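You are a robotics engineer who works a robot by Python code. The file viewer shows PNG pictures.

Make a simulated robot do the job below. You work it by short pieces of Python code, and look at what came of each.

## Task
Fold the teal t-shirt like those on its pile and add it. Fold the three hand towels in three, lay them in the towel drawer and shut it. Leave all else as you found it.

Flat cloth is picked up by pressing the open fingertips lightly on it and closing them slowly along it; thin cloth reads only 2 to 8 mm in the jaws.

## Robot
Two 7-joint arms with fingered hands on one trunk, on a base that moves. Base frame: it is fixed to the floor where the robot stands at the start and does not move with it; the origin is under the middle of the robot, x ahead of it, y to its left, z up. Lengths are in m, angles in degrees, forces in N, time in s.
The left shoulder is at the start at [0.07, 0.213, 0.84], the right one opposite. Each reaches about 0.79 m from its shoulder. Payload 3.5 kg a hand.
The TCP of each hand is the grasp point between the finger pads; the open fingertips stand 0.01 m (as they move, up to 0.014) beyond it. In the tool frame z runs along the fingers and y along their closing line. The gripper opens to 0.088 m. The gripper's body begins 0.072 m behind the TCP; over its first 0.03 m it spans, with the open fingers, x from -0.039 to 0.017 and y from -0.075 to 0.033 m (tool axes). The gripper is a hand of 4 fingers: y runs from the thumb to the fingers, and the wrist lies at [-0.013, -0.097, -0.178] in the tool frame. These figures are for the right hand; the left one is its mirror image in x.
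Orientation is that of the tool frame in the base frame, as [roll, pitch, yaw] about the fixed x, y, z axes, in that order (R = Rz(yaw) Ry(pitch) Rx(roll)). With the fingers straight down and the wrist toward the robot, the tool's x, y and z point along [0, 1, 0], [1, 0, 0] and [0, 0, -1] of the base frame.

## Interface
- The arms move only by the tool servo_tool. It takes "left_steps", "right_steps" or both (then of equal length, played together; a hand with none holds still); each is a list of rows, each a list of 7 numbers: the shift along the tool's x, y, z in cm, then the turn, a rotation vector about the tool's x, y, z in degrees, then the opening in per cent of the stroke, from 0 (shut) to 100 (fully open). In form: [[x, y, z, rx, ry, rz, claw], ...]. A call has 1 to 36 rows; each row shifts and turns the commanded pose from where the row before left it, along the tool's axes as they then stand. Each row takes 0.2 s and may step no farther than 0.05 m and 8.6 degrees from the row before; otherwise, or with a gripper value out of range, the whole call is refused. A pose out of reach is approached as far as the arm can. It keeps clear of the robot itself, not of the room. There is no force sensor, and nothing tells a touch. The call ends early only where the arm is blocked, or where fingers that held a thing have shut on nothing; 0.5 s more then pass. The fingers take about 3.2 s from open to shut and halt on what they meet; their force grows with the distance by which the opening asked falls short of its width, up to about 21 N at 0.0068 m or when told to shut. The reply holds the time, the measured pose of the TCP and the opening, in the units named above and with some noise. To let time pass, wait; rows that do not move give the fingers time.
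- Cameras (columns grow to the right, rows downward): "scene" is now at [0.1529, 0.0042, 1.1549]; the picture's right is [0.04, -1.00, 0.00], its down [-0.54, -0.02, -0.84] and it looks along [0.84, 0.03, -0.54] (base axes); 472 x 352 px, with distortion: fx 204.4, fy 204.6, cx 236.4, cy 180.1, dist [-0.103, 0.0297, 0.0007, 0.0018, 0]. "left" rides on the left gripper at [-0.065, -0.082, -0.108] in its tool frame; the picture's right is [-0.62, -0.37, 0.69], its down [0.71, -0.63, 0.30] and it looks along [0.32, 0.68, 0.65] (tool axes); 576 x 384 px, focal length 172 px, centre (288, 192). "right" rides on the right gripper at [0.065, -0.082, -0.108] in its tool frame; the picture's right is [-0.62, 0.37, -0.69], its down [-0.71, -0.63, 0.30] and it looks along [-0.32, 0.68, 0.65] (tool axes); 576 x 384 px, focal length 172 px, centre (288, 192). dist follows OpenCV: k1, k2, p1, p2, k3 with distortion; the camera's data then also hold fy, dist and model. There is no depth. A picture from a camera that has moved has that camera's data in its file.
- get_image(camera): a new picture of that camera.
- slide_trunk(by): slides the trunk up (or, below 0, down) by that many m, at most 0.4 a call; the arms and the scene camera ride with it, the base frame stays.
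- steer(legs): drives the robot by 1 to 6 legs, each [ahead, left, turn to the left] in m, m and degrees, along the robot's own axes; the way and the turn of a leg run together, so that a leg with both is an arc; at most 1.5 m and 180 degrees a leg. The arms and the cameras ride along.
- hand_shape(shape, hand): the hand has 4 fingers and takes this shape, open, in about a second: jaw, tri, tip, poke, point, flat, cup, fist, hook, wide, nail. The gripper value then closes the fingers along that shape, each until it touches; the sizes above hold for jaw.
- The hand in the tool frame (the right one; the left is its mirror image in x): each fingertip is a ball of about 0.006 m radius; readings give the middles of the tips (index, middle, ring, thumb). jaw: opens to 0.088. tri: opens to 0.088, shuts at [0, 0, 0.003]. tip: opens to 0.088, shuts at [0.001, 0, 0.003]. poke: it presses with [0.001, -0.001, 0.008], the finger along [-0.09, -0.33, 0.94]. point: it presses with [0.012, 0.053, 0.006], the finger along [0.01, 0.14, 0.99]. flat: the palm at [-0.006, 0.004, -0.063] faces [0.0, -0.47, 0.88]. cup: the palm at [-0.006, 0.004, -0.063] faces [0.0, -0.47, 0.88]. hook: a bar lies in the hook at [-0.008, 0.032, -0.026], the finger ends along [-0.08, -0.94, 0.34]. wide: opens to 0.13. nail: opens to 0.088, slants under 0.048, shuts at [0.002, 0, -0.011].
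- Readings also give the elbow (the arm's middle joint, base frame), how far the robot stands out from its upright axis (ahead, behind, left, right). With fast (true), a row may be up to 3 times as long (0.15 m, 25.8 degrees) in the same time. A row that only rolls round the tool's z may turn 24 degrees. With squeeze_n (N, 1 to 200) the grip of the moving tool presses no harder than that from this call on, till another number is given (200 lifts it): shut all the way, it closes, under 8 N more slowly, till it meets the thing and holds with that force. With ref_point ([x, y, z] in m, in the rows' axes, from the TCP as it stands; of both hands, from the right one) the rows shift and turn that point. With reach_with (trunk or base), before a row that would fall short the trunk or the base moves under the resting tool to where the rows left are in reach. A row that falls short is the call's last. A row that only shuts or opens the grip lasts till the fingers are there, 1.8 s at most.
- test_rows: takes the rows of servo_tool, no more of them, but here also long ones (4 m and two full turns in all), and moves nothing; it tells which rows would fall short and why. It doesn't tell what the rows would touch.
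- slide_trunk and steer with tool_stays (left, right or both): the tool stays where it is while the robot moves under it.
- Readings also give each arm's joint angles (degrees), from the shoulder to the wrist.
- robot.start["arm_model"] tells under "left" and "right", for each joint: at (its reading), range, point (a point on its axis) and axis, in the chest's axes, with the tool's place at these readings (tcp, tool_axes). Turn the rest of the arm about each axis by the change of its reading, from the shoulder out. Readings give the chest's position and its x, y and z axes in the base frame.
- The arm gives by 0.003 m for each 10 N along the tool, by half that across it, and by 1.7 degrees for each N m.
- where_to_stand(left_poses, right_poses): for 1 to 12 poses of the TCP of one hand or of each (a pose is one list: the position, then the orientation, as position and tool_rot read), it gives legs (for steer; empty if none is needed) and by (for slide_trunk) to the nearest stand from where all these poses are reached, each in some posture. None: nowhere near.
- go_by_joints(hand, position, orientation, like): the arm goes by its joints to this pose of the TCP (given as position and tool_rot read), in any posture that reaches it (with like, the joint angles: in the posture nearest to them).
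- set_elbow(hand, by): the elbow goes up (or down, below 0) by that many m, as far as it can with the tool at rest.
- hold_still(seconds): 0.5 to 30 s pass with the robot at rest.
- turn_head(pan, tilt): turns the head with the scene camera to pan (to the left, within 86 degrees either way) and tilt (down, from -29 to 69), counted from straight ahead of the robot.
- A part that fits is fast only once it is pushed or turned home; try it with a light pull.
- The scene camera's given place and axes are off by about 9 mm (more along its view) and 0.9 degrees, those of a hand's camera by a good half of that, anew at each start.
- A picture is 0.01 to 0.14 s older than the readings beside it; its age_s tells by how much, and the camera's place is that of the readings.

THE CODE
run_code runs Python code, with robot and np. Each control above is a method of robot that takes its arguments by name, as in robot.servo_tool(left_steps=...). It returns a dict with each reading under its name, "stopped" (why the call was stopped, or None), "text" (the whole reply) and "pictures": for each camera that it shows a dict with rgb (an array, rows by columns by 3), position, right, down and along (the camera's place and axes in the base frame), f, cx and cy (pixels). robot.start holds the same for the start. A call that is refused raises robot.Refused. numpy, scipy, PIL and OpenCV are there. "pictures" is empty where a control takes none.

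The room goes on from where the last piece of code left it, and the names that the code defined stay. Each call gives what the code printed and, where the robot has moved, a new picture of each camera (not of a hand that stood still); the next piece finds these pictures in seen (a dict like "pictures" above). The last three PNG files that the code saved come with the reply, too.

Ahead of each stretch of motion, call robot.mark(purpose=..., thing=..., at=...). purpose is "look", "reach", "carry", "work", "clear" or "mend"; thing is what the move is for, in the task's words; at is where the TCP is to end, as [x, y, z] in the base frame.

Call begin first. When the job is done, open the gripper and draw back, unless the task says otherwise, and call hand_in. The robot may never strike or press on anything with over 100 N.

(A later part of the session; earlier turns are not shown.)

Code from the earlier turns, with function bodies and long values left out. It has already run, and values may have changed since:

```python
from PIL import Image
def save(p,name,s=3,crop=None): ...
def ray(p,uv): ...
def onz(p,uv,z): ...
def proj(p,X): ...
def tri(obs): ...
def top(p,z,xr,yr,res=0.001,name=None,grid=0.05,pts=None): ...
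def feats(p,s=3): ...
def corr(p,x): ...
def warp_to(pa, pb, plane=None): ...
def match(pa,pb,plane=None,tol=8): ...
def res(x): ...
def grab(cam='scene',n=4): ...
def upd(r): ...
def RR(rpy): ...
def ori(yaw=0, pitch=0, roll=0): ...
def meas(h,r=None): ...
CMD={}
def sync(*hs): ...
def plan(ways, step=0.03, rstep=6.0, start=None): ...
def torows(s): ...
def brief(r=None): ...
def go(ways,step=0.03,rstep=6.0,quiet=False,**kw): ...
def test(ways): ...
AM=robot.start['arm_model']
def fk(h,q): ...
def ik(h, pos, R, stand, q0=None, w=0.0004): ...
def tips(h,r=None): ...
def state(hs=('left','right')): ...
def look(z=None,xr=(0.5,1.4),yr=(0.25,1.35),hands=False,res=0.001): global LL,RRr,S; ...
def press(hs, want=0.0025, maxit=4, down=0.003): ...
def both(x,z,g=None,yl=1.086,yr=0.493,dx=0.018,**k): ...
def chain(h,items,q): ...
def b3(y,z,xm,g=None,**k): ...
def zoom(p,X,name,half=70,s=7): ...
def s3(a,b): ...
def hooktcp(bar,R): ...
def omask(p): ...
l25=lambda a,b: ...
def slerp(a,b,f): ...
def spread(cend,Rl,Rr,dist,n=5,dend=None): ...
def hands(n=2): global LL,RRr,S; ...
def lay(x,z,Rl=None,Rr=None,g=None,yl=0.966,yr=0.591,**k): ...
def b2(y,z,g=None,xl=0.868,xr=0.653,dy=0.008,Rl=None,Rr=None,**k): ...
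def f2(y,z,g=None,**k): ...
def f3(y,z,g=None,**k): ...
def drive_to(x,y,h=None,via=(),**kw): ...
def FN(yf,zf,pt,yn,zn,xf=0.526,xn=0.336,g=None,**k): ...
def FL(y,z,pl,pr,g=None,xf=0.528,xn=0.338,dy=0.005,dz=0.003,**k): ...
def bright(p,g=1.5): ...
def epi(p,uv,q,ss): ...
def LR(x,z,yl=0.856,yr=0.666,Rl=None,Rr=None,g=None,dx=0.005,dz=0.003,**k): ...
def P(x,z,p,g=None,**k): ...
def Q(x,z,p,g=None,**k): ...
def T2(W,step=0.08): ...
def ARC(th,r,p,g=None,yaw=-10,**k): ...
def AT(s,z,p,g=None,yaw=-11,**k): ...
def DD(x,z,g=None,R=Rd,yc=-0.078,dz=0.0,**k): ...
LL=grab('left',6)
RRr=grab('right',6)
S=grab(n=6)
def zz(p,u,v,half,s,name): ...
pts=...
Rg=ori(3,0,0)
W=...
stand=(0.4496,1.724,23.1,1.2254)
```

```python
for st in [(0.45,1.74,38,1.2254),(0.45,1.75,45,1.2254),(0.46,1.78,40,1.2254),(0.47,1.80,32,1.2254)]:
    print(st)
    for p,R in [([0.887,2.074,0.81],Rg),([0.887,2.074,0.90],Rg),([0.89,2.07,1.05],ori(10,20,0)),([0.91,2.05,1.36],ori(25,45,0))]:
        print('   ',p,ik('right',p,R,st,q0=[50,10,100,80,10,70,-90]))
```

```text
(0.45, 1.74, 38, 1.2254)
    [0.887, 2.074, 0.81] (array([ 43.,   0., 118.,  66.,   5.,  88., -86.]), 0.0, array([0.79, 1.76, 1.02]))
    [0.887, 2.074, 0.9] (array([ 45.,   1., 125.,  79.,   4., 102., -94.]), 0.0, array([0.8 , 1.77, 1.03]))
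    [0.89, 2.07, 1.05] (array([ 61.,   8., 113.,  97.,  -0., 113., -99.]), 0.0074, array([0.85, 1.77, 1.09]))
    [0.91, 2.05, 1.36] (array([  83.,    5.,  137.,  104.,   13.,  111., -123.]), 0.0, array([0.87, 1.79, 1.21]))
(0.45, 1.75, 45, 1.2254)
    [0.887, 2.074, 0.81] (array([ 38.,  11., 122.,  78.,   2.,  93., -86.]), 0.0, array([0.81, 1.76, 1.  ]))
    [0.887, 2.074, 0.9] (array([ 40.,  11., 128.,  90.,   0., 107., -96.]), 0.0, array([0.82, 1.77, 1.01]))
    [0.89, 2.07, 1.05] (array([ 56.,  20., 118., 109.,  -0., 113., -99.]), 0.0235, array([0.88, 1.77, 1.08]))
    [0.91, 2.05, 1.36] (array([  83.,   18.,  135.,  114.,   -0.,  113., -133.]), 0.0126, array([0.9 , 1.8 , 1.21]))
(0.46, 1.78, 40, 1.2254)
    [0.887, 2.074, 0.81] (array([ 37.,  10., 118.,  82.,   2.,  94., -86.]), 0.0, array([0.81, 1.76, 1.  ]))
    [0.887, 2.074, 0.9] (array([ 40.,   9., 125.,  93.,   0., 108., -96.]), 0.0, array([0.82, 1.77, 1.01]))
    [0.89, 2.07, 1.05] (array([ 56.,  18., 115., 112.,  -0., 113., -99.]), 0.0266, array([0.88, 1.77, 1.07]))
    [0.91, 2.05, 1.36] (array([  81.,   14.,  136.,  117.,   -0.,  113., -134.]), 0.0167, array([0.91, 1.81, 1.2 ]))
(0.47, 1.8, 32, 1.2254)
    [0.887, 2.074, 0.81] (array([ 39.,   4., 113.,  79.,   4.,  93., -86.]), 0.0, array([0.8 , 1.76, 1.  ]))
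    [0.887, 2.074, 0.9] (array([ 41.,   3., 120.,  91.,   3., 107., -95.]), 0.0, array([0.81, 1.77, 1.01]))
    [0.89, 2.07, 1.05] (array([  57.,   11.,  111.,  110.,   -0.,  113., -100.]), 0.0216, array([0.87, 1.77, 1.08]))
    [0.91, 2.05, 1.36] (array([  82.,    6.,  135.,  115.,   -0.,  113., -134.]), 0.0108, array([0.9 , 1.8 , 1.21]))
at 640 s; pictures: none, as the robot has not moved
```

```python
robot.mark(purpose='reach',thing='green hand towel',at=[0.887,2.074,0.88])
drive_to(0.45,1.74,38)
try:
    r=upd(robot.go_by_joints(hand='right',position=[0.885,2.07,0.90],orientation=Rg.as_euler('xyz',degrees=True).tolist(),like=[45,1,125,79,4,102,-94])); sync(); brief()
except robot.Refused as ex: print(ex)
hands(5)
```

```text
legs [[0.008, 0.014, 14.9]]
left [0.6805, 2.1913, 0.9992] [145.1, -0.2, 114.8] w 0.0428 err mm [0. 0. 0.] q [116.7, -13.0, -5.8, 138.6, 55.1, 98.8, 63.8] elb [0.623, 2.065, 1.3298]
right [0.9283, 1.8772, 0.9993] [145.0, 0.1, 144.9] w 0.0434 err mm [0. 0. 0.] q [116.8, -10.2, 0.7, 137.8, 64.8, 99.3, 65.9] elb [0.815, 1.822, 1.3311]
t 642.2 base [0.4445, 1.7382, 38.2] chest [0.4496, 1.7408, 1.2255] stopped None
left [0.6804, 2.1913, 0.9994] [145.1, -0.2, 114.8] w 0.0428 err mm [0. 0. 0.] q [116.7, -12.9, -5.8, 138.6, 55.0, 98.9, 63.6] elb [0.6229, 2.0659, 1.3301]
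right [0.8848, 2.0697, 0.8997] [179.9, 0.1, 93.0] w 0.0434 err mm [0. 0. 0.] q [43.8, 1.1, 127.5, 80.8, 11.8, 103.3, -88.6] elb [0.794, 1.7611, 1.0249]
t 646.7 base [0.4445, 1.7382, 38.2] chest [0.4497, 1.7409, 1.2259] stopped None
at 647 s; pictures: scene, right, left, s.png, h.png
```

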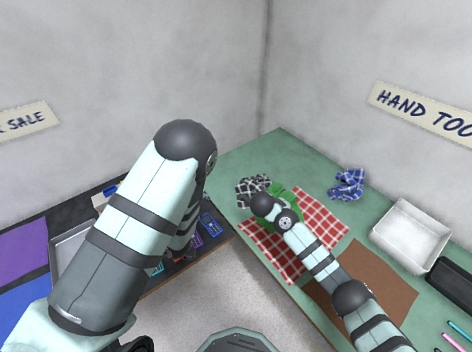

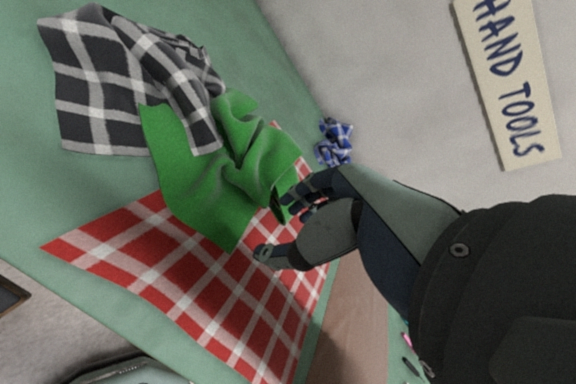

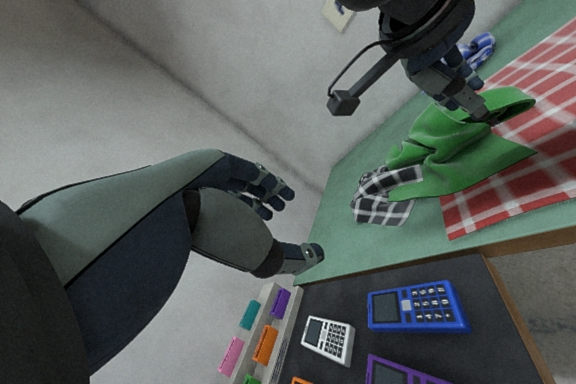

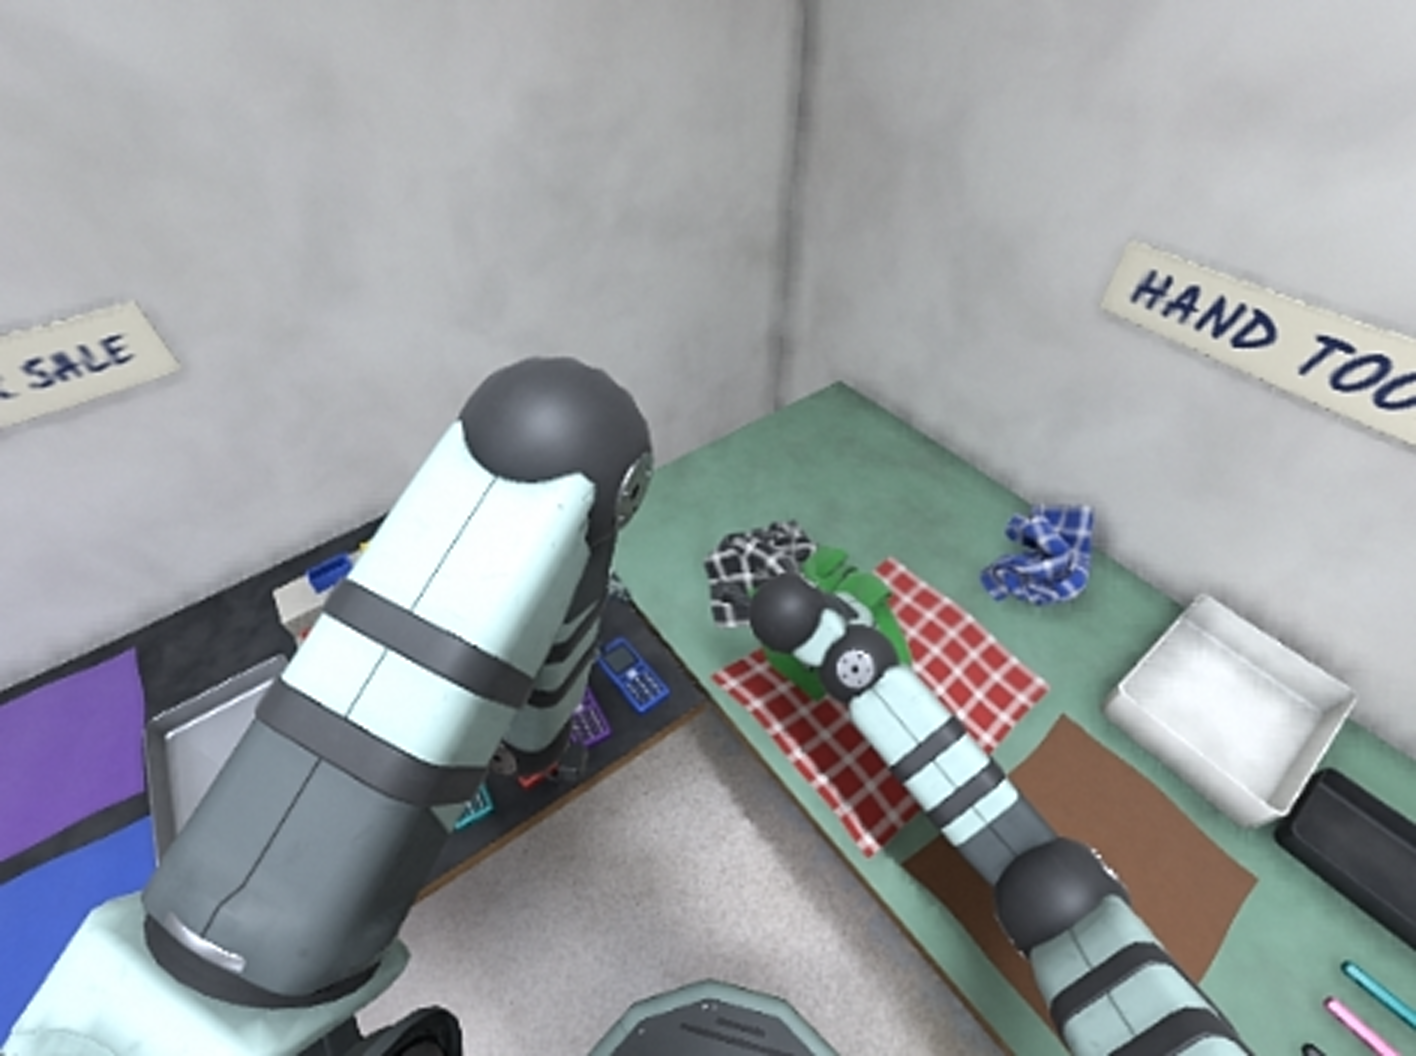

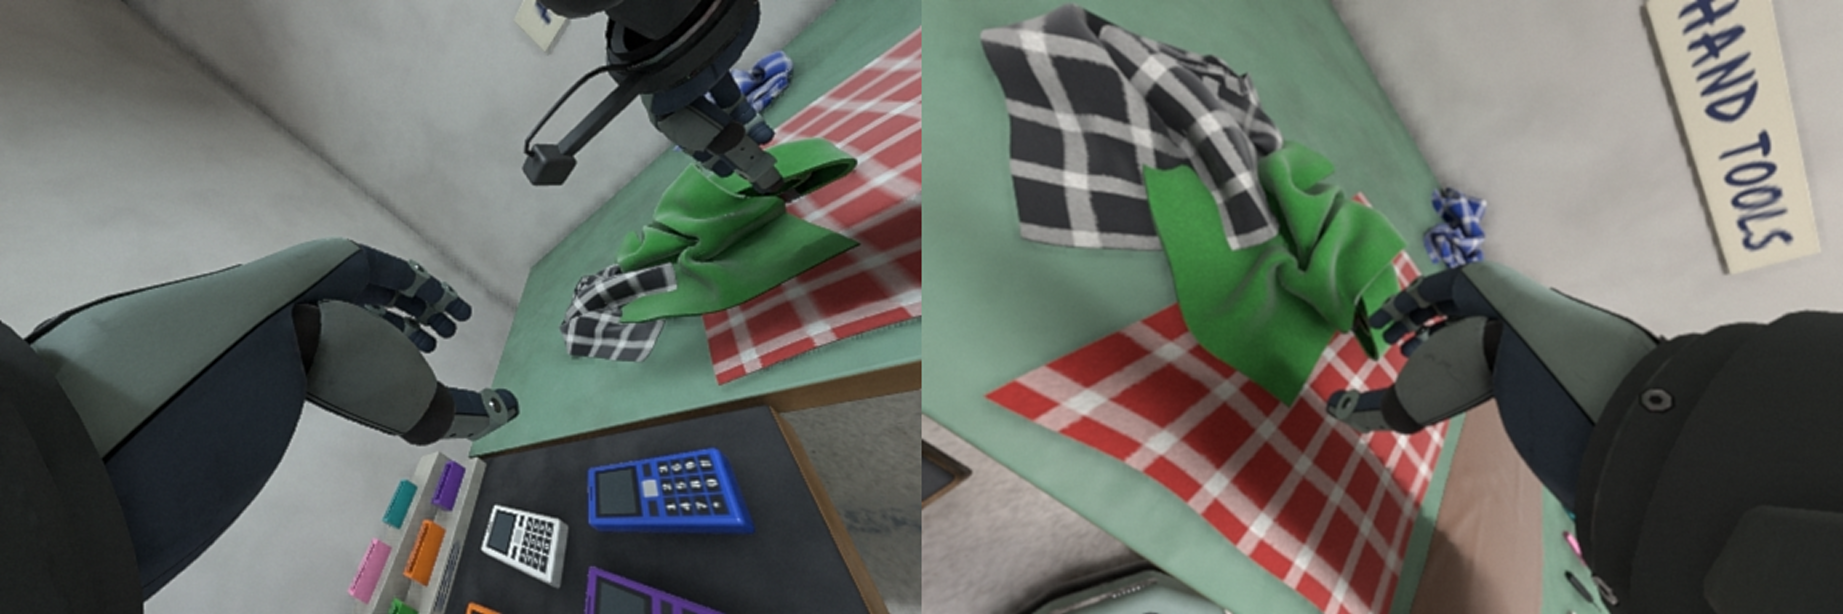

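```python
R1=grab('right',10); L1=grab('left',8)
za=zz(R1,220,170,90,6,'a.png'); zb=zz(L1,460,150,90,6,'b.png')
print('corner',tri([(R1,(231,253)),(L1,(536,152))]))
print('red corner',tri([(R1,(41,248)),(L1,(449.5,240))]))
print('black c',tri([(R1,(193,156)),(L1,(422,181))]))
top(R1,0.802,(0.75,1.1),(1.95,2.35),res=0.0004,name='c.png');
```

```text
a.png origin 130 80 scale 6
b.png origin 370 60 scale 6
corner (array([0.8785, 2.0458, 0.7964]), [0.0082, 0.0082])
red corner (array([0.7922, 2.1629, 0.7977]), [0.0063, 0.0063])
black c (array([0.923 , 2.1646, 0.8088]), [0.006, 0.006])
at 647 s; pictures: a.png, b.png, c.png
```

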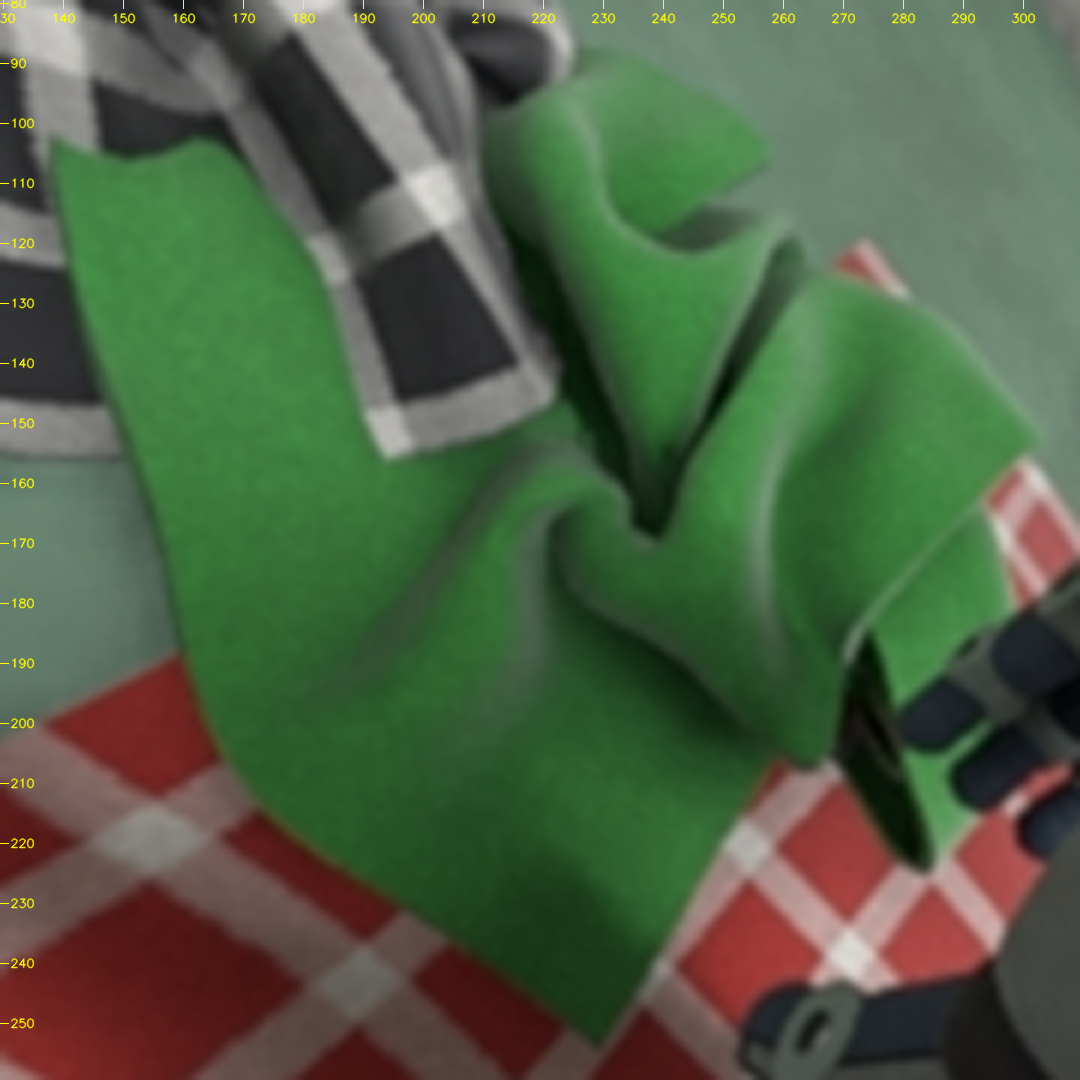

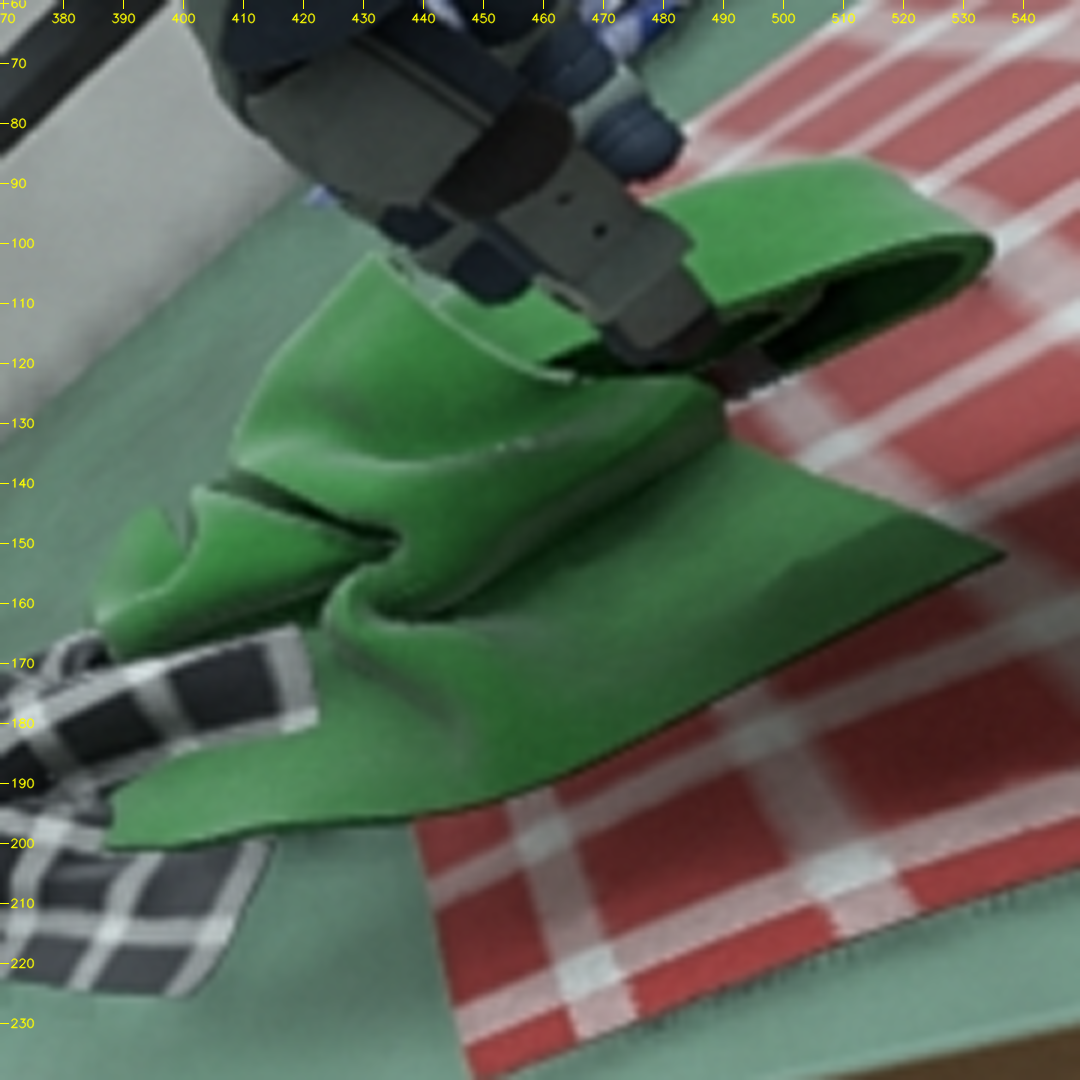

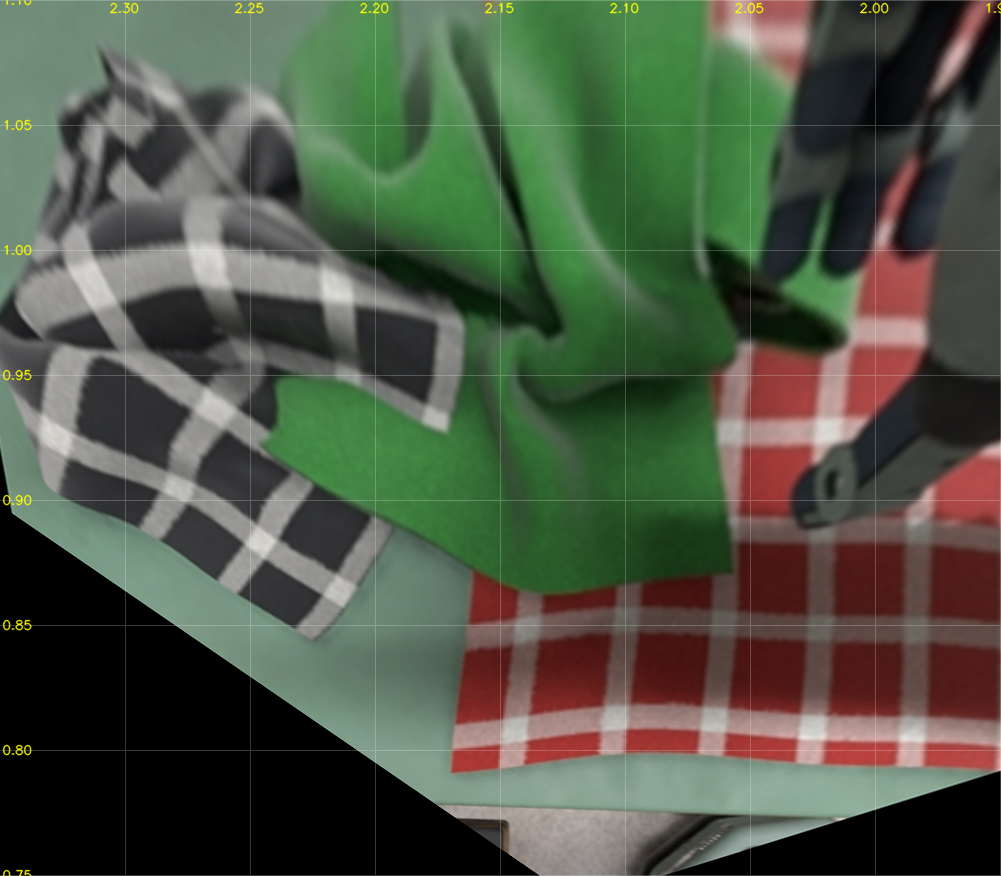

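```python
W=[dict(right=([0.887,2.084,0.825],Rg,56),step=0.02),dict(right=([0.887,2.084,0.812],),step=0.006)]
if T2(W):
    go(W,quiet=True); state(['right'])
    R1=grab('right',5); zz(R1,250,210,90,6,'a.png')
    top(R1,0.802,(0.78,1.0),(1.98,2.2),res=0.0003,name='c.png');
```

```text
every row is in reach
right cmd z 0.8120 err [-0.5  1.2  1. ] rot [ 0.2  0.1 -0. ] tipz [0.8098 0.8098 0.8123 0.8104] w 0.0484
a.png origin 160 120 scale 6
at 648 s; pictures: scene, right, a.png, c.png
```

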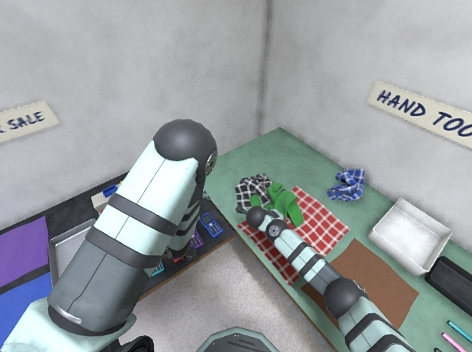

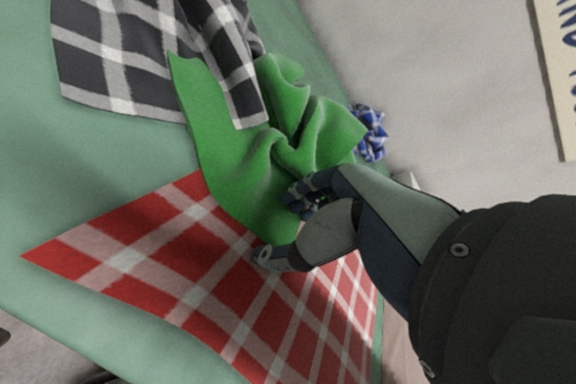

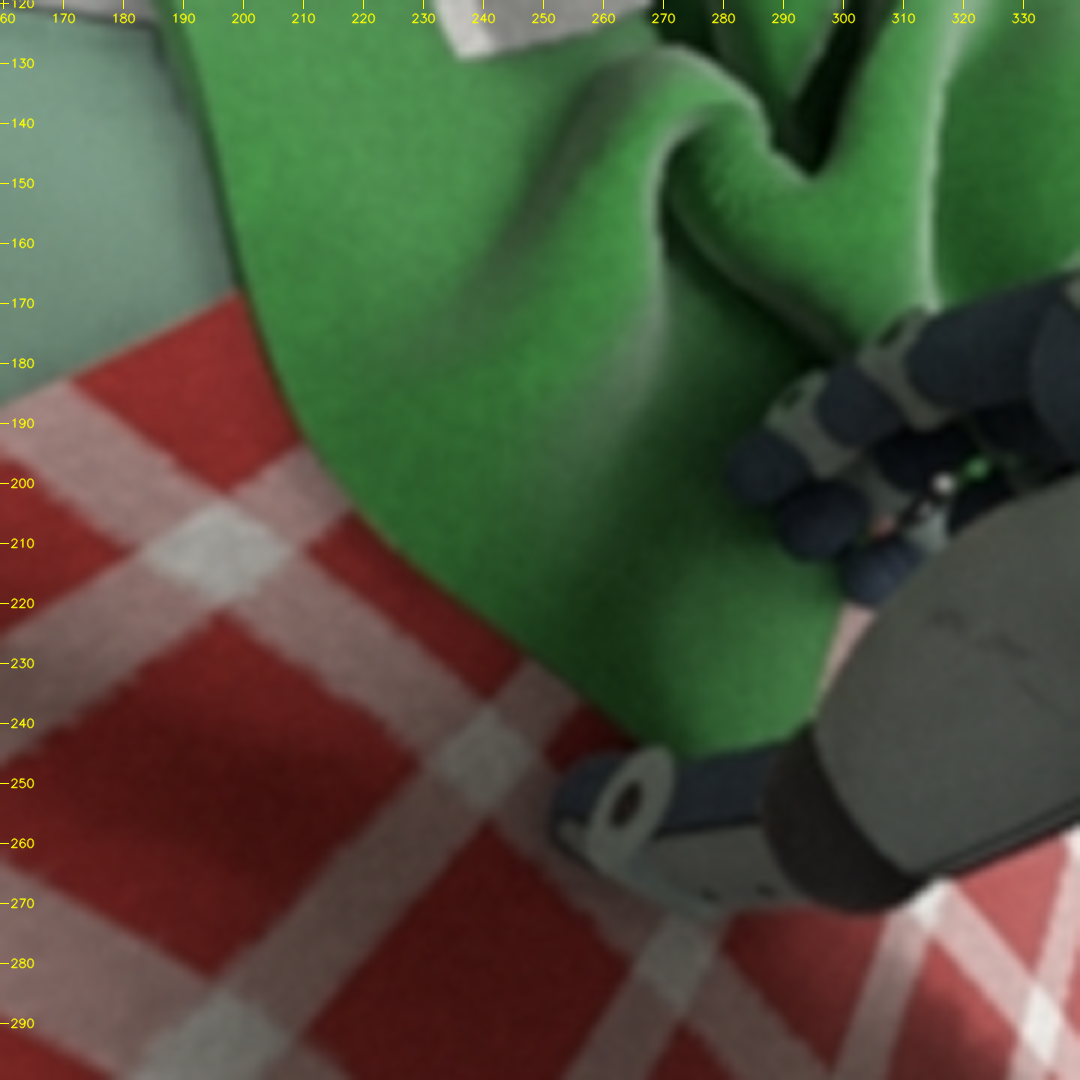

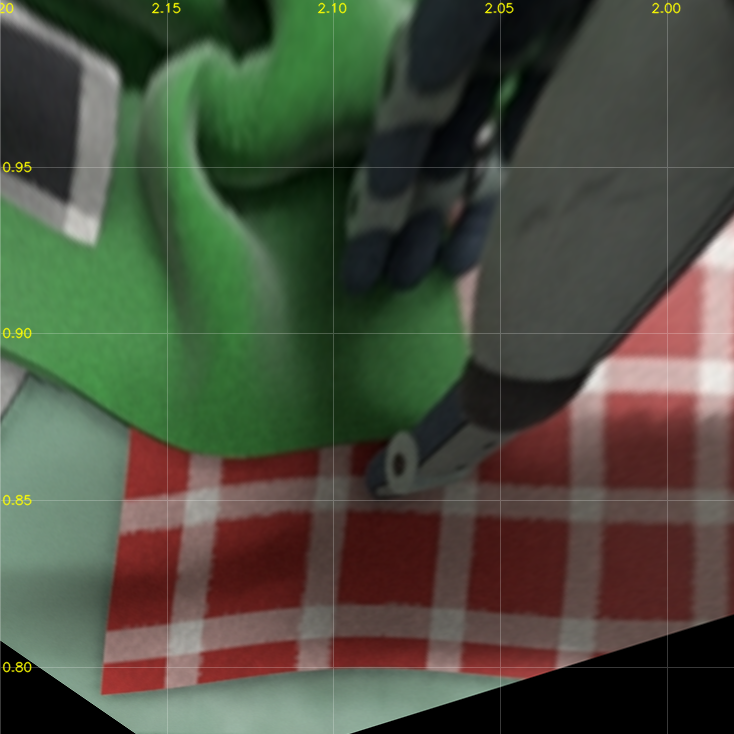

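```python
go([dict(right=([0.887,2.085,0.808],),step=0.004)],quiet=True); state(['right'])
er=meas('right')[0][2]-CMD['right'][0][2]
if er<0.0022: go([dict(right=(CMD['right'][0]-[0,0,0.0025],))],quiet=True); state(['right'])
go([dict(right=(CMD['right'][0]+[0,0,0.001],None,0),n=11),dict(right=(None,None,0),n=2)],quiet=True); state(['right'])
R1=grab('right',5); zz(R1,250,210,90,6,'a.png')
top(R1,0.802,(0.78,1.0),(1.98,2.2),res=0.0003,name='c.png'); L1=grab('left',5); zz(L1,460,150,90,6,'b.png');
```

```text
right cmd z 0.8080 err [-0.3  0.3  4.2] rot [-0.1  0.2  0.1] tipz [0.8078 0.8091 0.8116 0.8094] w 0.0493
right cmd z 0.8090 err [0.1 0.4 2.5] rot [ 0.1  0.2 -0. ] tipz [0.8086 0.809  0.8107 0.8127] w 0.0095
a.png origin 160 120 scale 6
b.png origin 370 60 scale 6
at 652 s; pictures: scene, right, a.png, c.png, b.png
```

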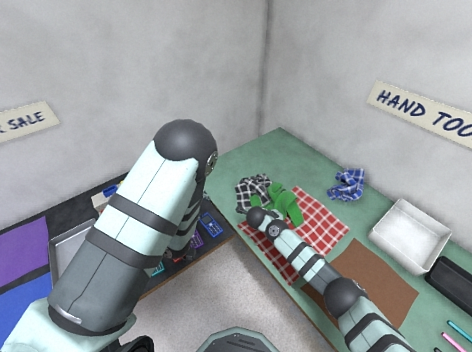

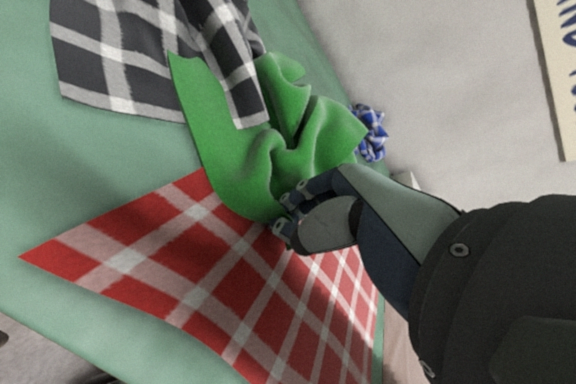

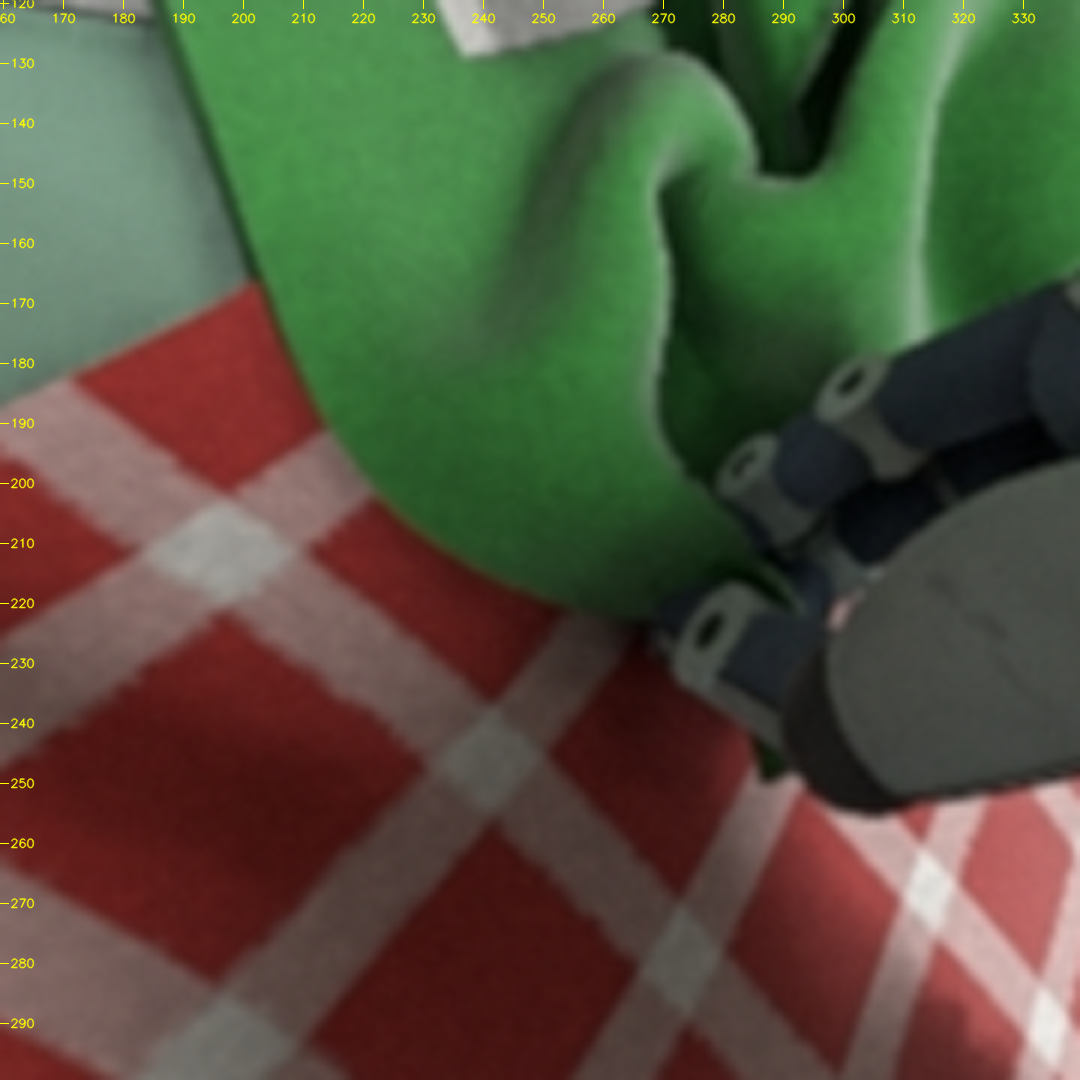

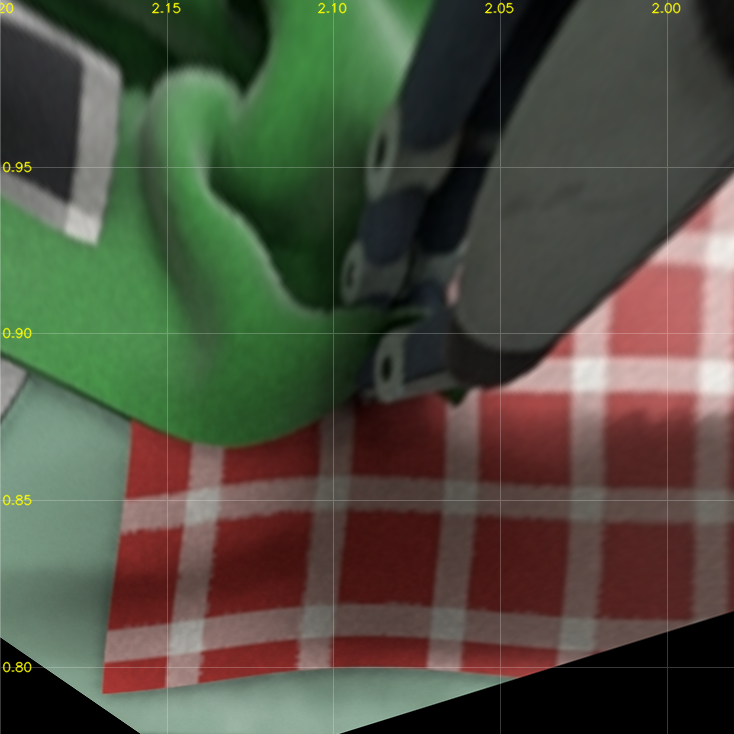

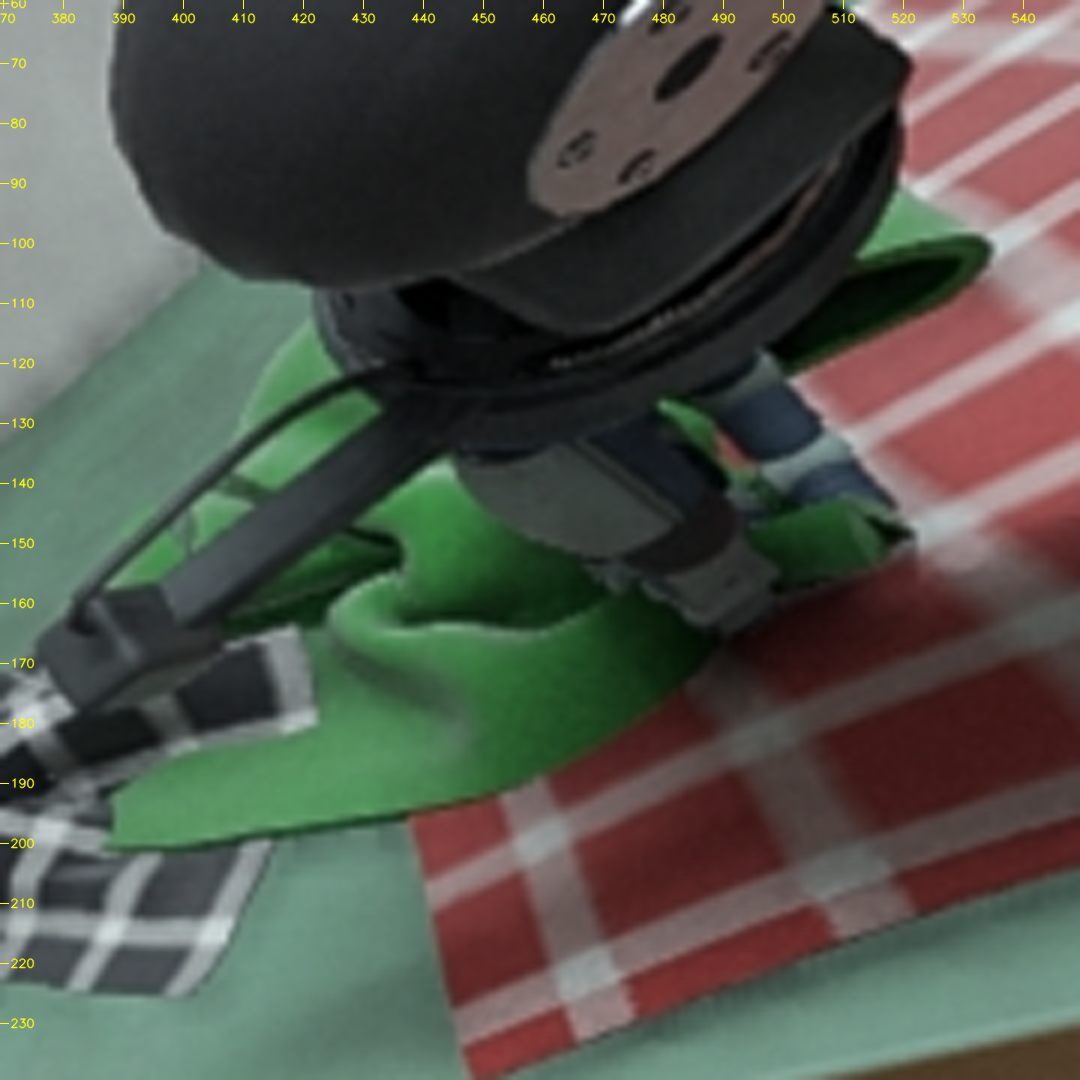

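```python
robot.mark(purpose='carry',thing='green hand towel',at=[0.94,2.07,1.03])
W=[dict(right=([0.892,2.082,0.85],ori(5,2,0)),step=0.012),dict(right=([0.94,2.07,1.03],ori(22,18,0)),step=0.02)]
if T2(W+[dict(right=([0.96,2.05,1.38],ori(30,45,0)))]):
    go(W); hands(3)
```

```text
every row is in reach
left [0.6807, 2.1912, 0.9993] [145.1, -0.2, 114.8] w 0.0428 err mm [ 0.3 -0.1 -0.1] q [116.7, -12.9, -5.8, 138.6, 55.0, 98.9, 63.6] elb [0.6231, 2.0659, 1.33]
right [0.9406, 2.0703, 1.0307] [162.1, 0.0, 112.0] w 0.0039 err mm [0.6 0.3 0.7] q [51.5, 10.9, 131.4, 98.0, 22.0, 98.6, -99.7] elb [0.845, 1.735, 1.058]
t 655.8 base [0.4445, 1.7382, 38.2] chest [0.4501, 1.7409, 1.2259] stopped None
at 657 s; pictures: scene, right, s.png, h.png
```

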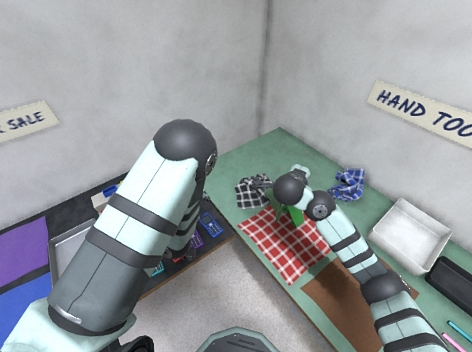

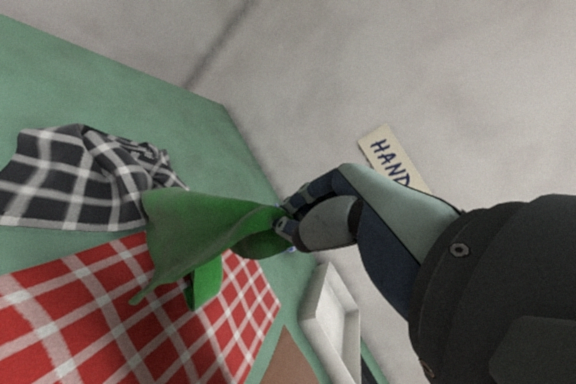

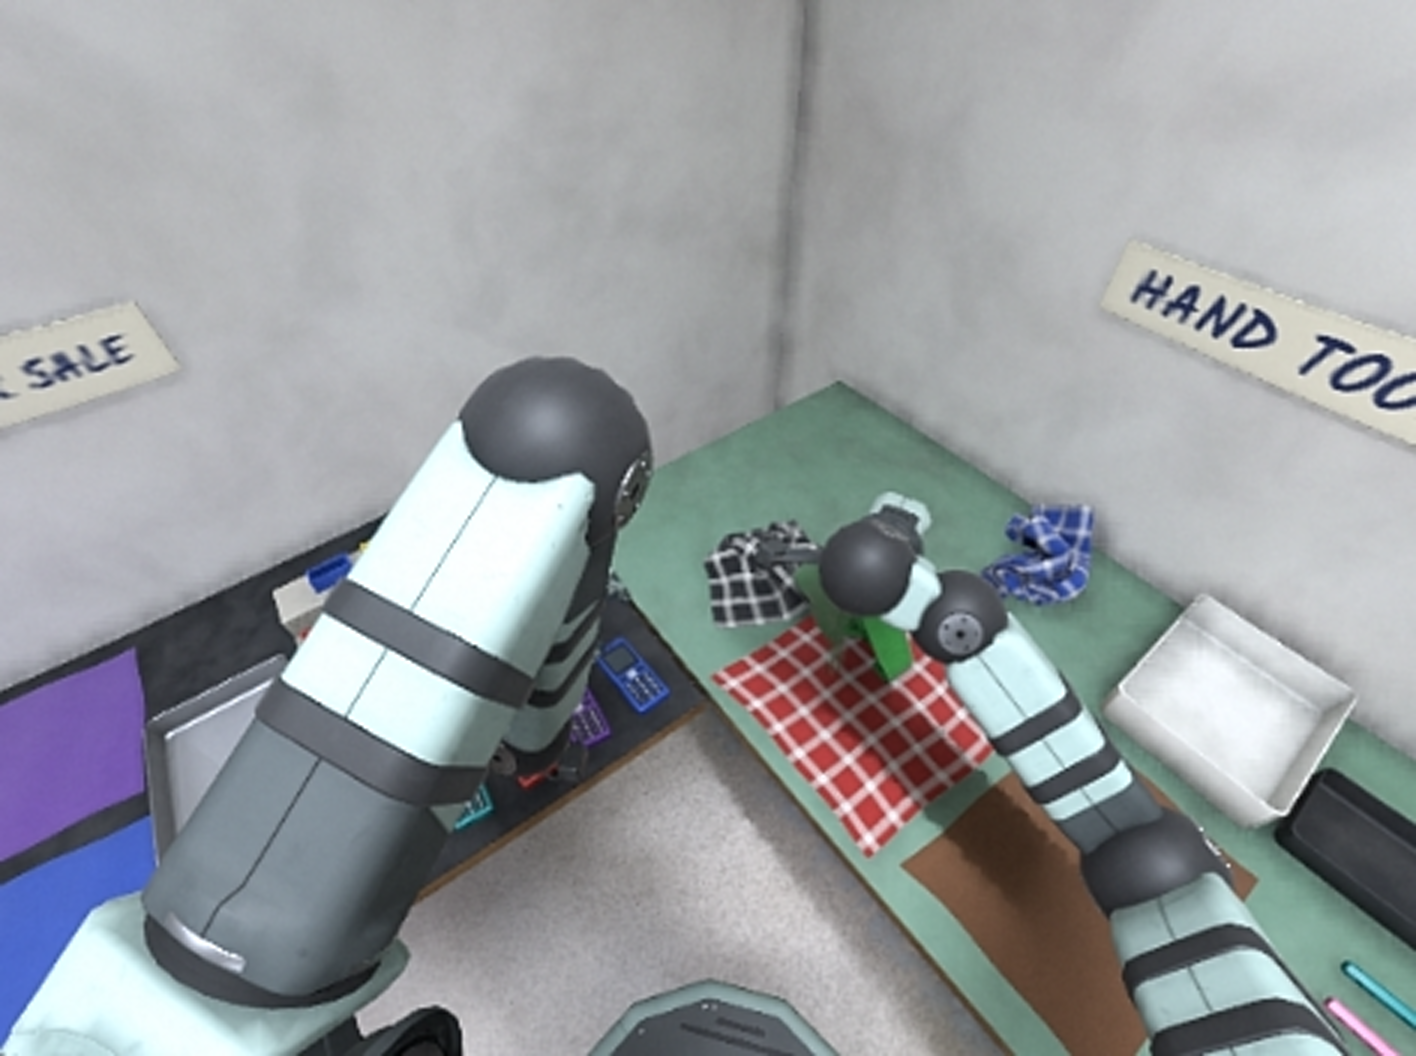

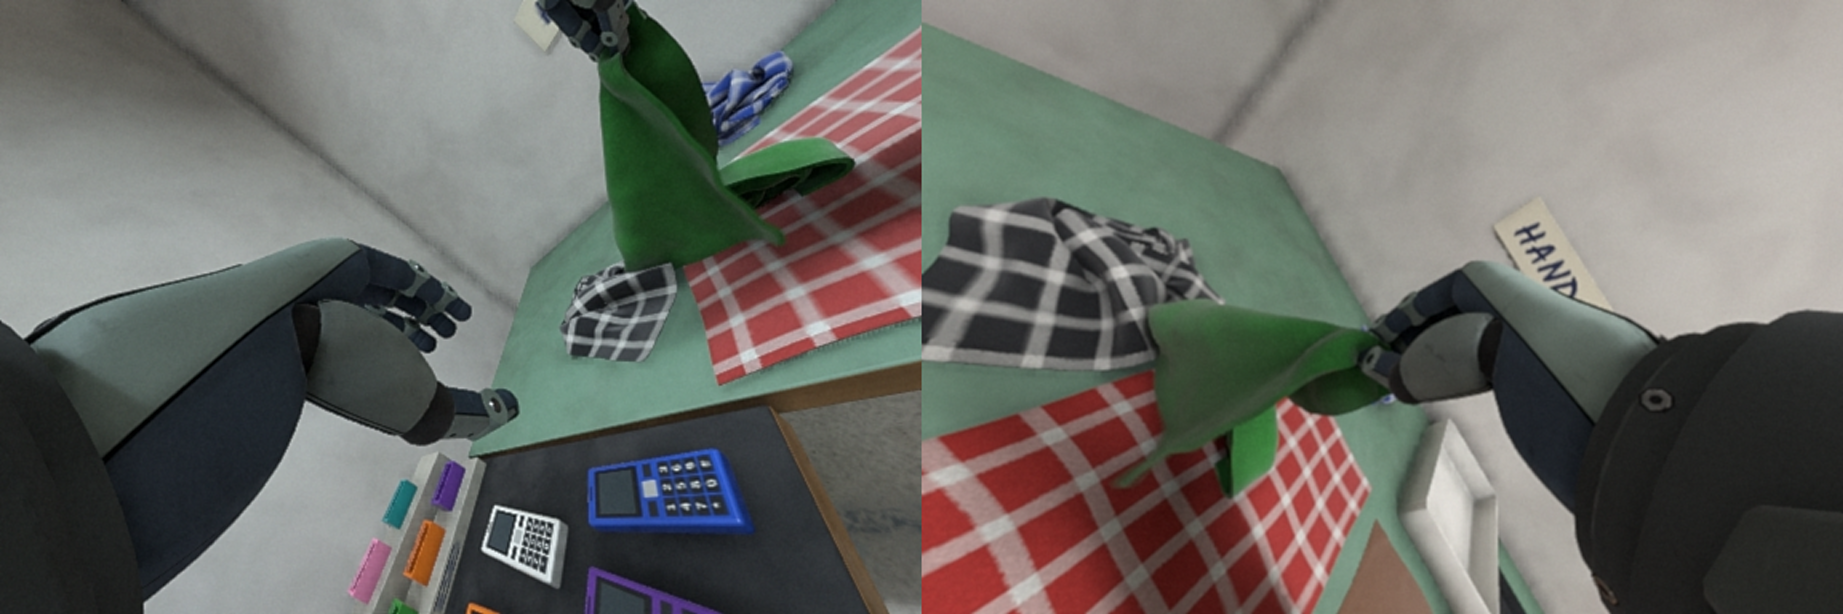

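```python
L1=grab('left',10); zz(Image and dict(rgb=bright(L1,0.6)['rgb'] if isinstance(bright(L1,0.6),dict) else bright(L1,0.6)),490,115,55,10,'b.png');
print('cornerA',tri([(L1,(489,153)),(RRr,(130,303))]))
```

```text
b.png origin 435 60 scale 10
cornerA (array([0.9068, 2.0733, 0.8097]), [0.0051, 0.0051])
at 658 s; pictures: b.png
```

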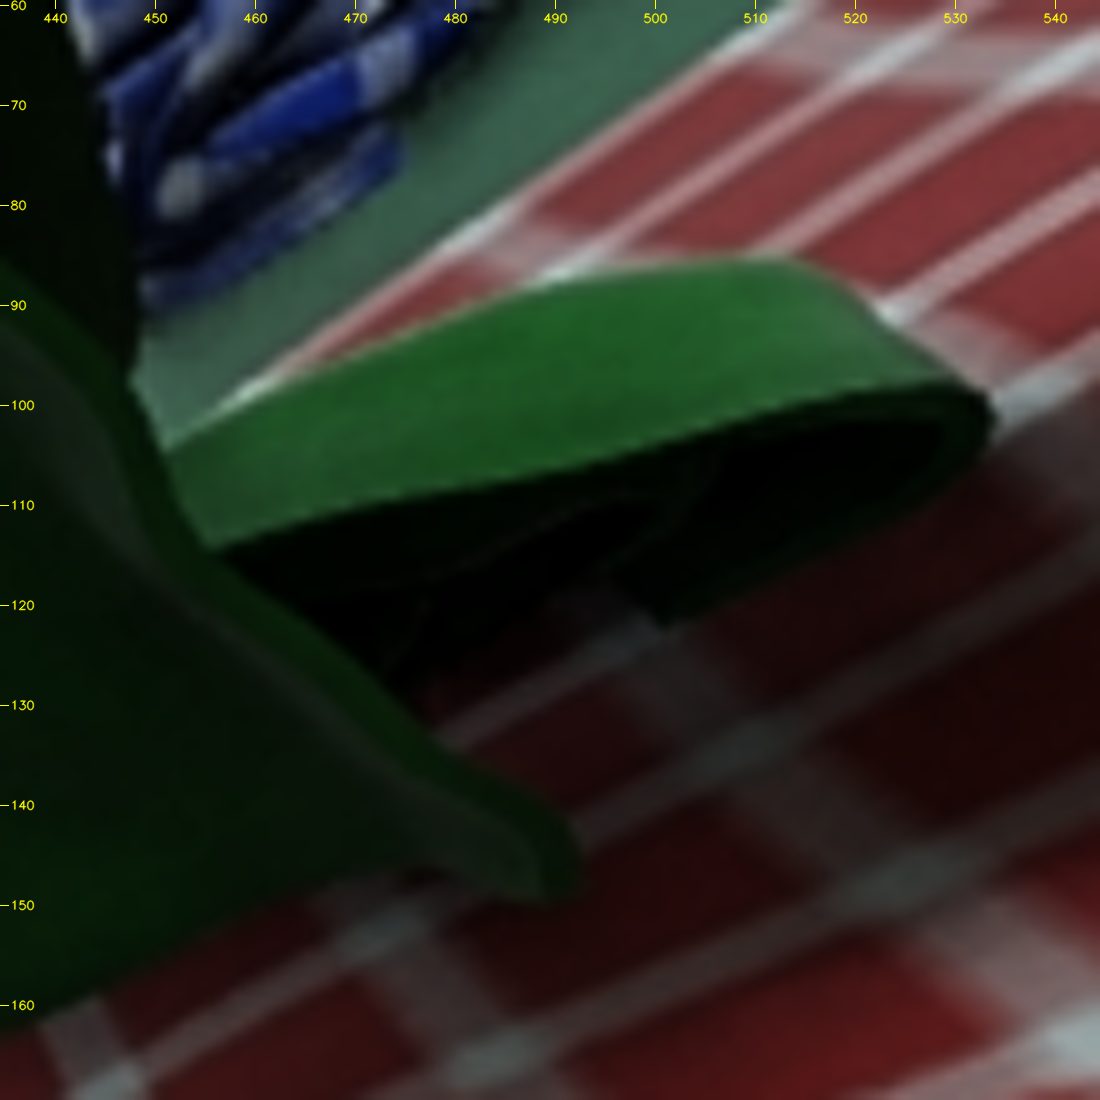

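```python
robot.mark(purpose='carry',thing='green hand towel',at=[0.96,2.05,1.38])
W=[dict(right=([0.975,2.07,1.22],ori(27,33,0)),step=0.025),dict(right=([0.96,2.05,1.38],ori(30,45,0)),step=0.025)]
if T2(W):
    go(W); hands(3)
```

```text
every row is in reach
left [0.6808, 2.191, 0.9993] [145.1, -0.2, 114.8] w 0.0428 err mm [ 0.4 -0.3 -0.1] q [116.7, -12.9, -5.7, 138.5, 55.0, 98.9, 63.5] elb [0.6231, 2.0659, 1.33]
right [0.9617, 2.05, 1.3804] [135.1, -0.3, 119.9] w 0.0039 err mm [1.7 0.  0.4] q [81.3, 7.2, 145.1, 100.3, 5.9, 100.3, -137.7] elb [0.8779, 1.779, 1.205]
t 661.8 base [0.4445, 1.7382, 38.2] chest [0.4502, 1.7407, 1.2262] stopped None
at 663 s; pictures: scene, right, s.png, h.png
```

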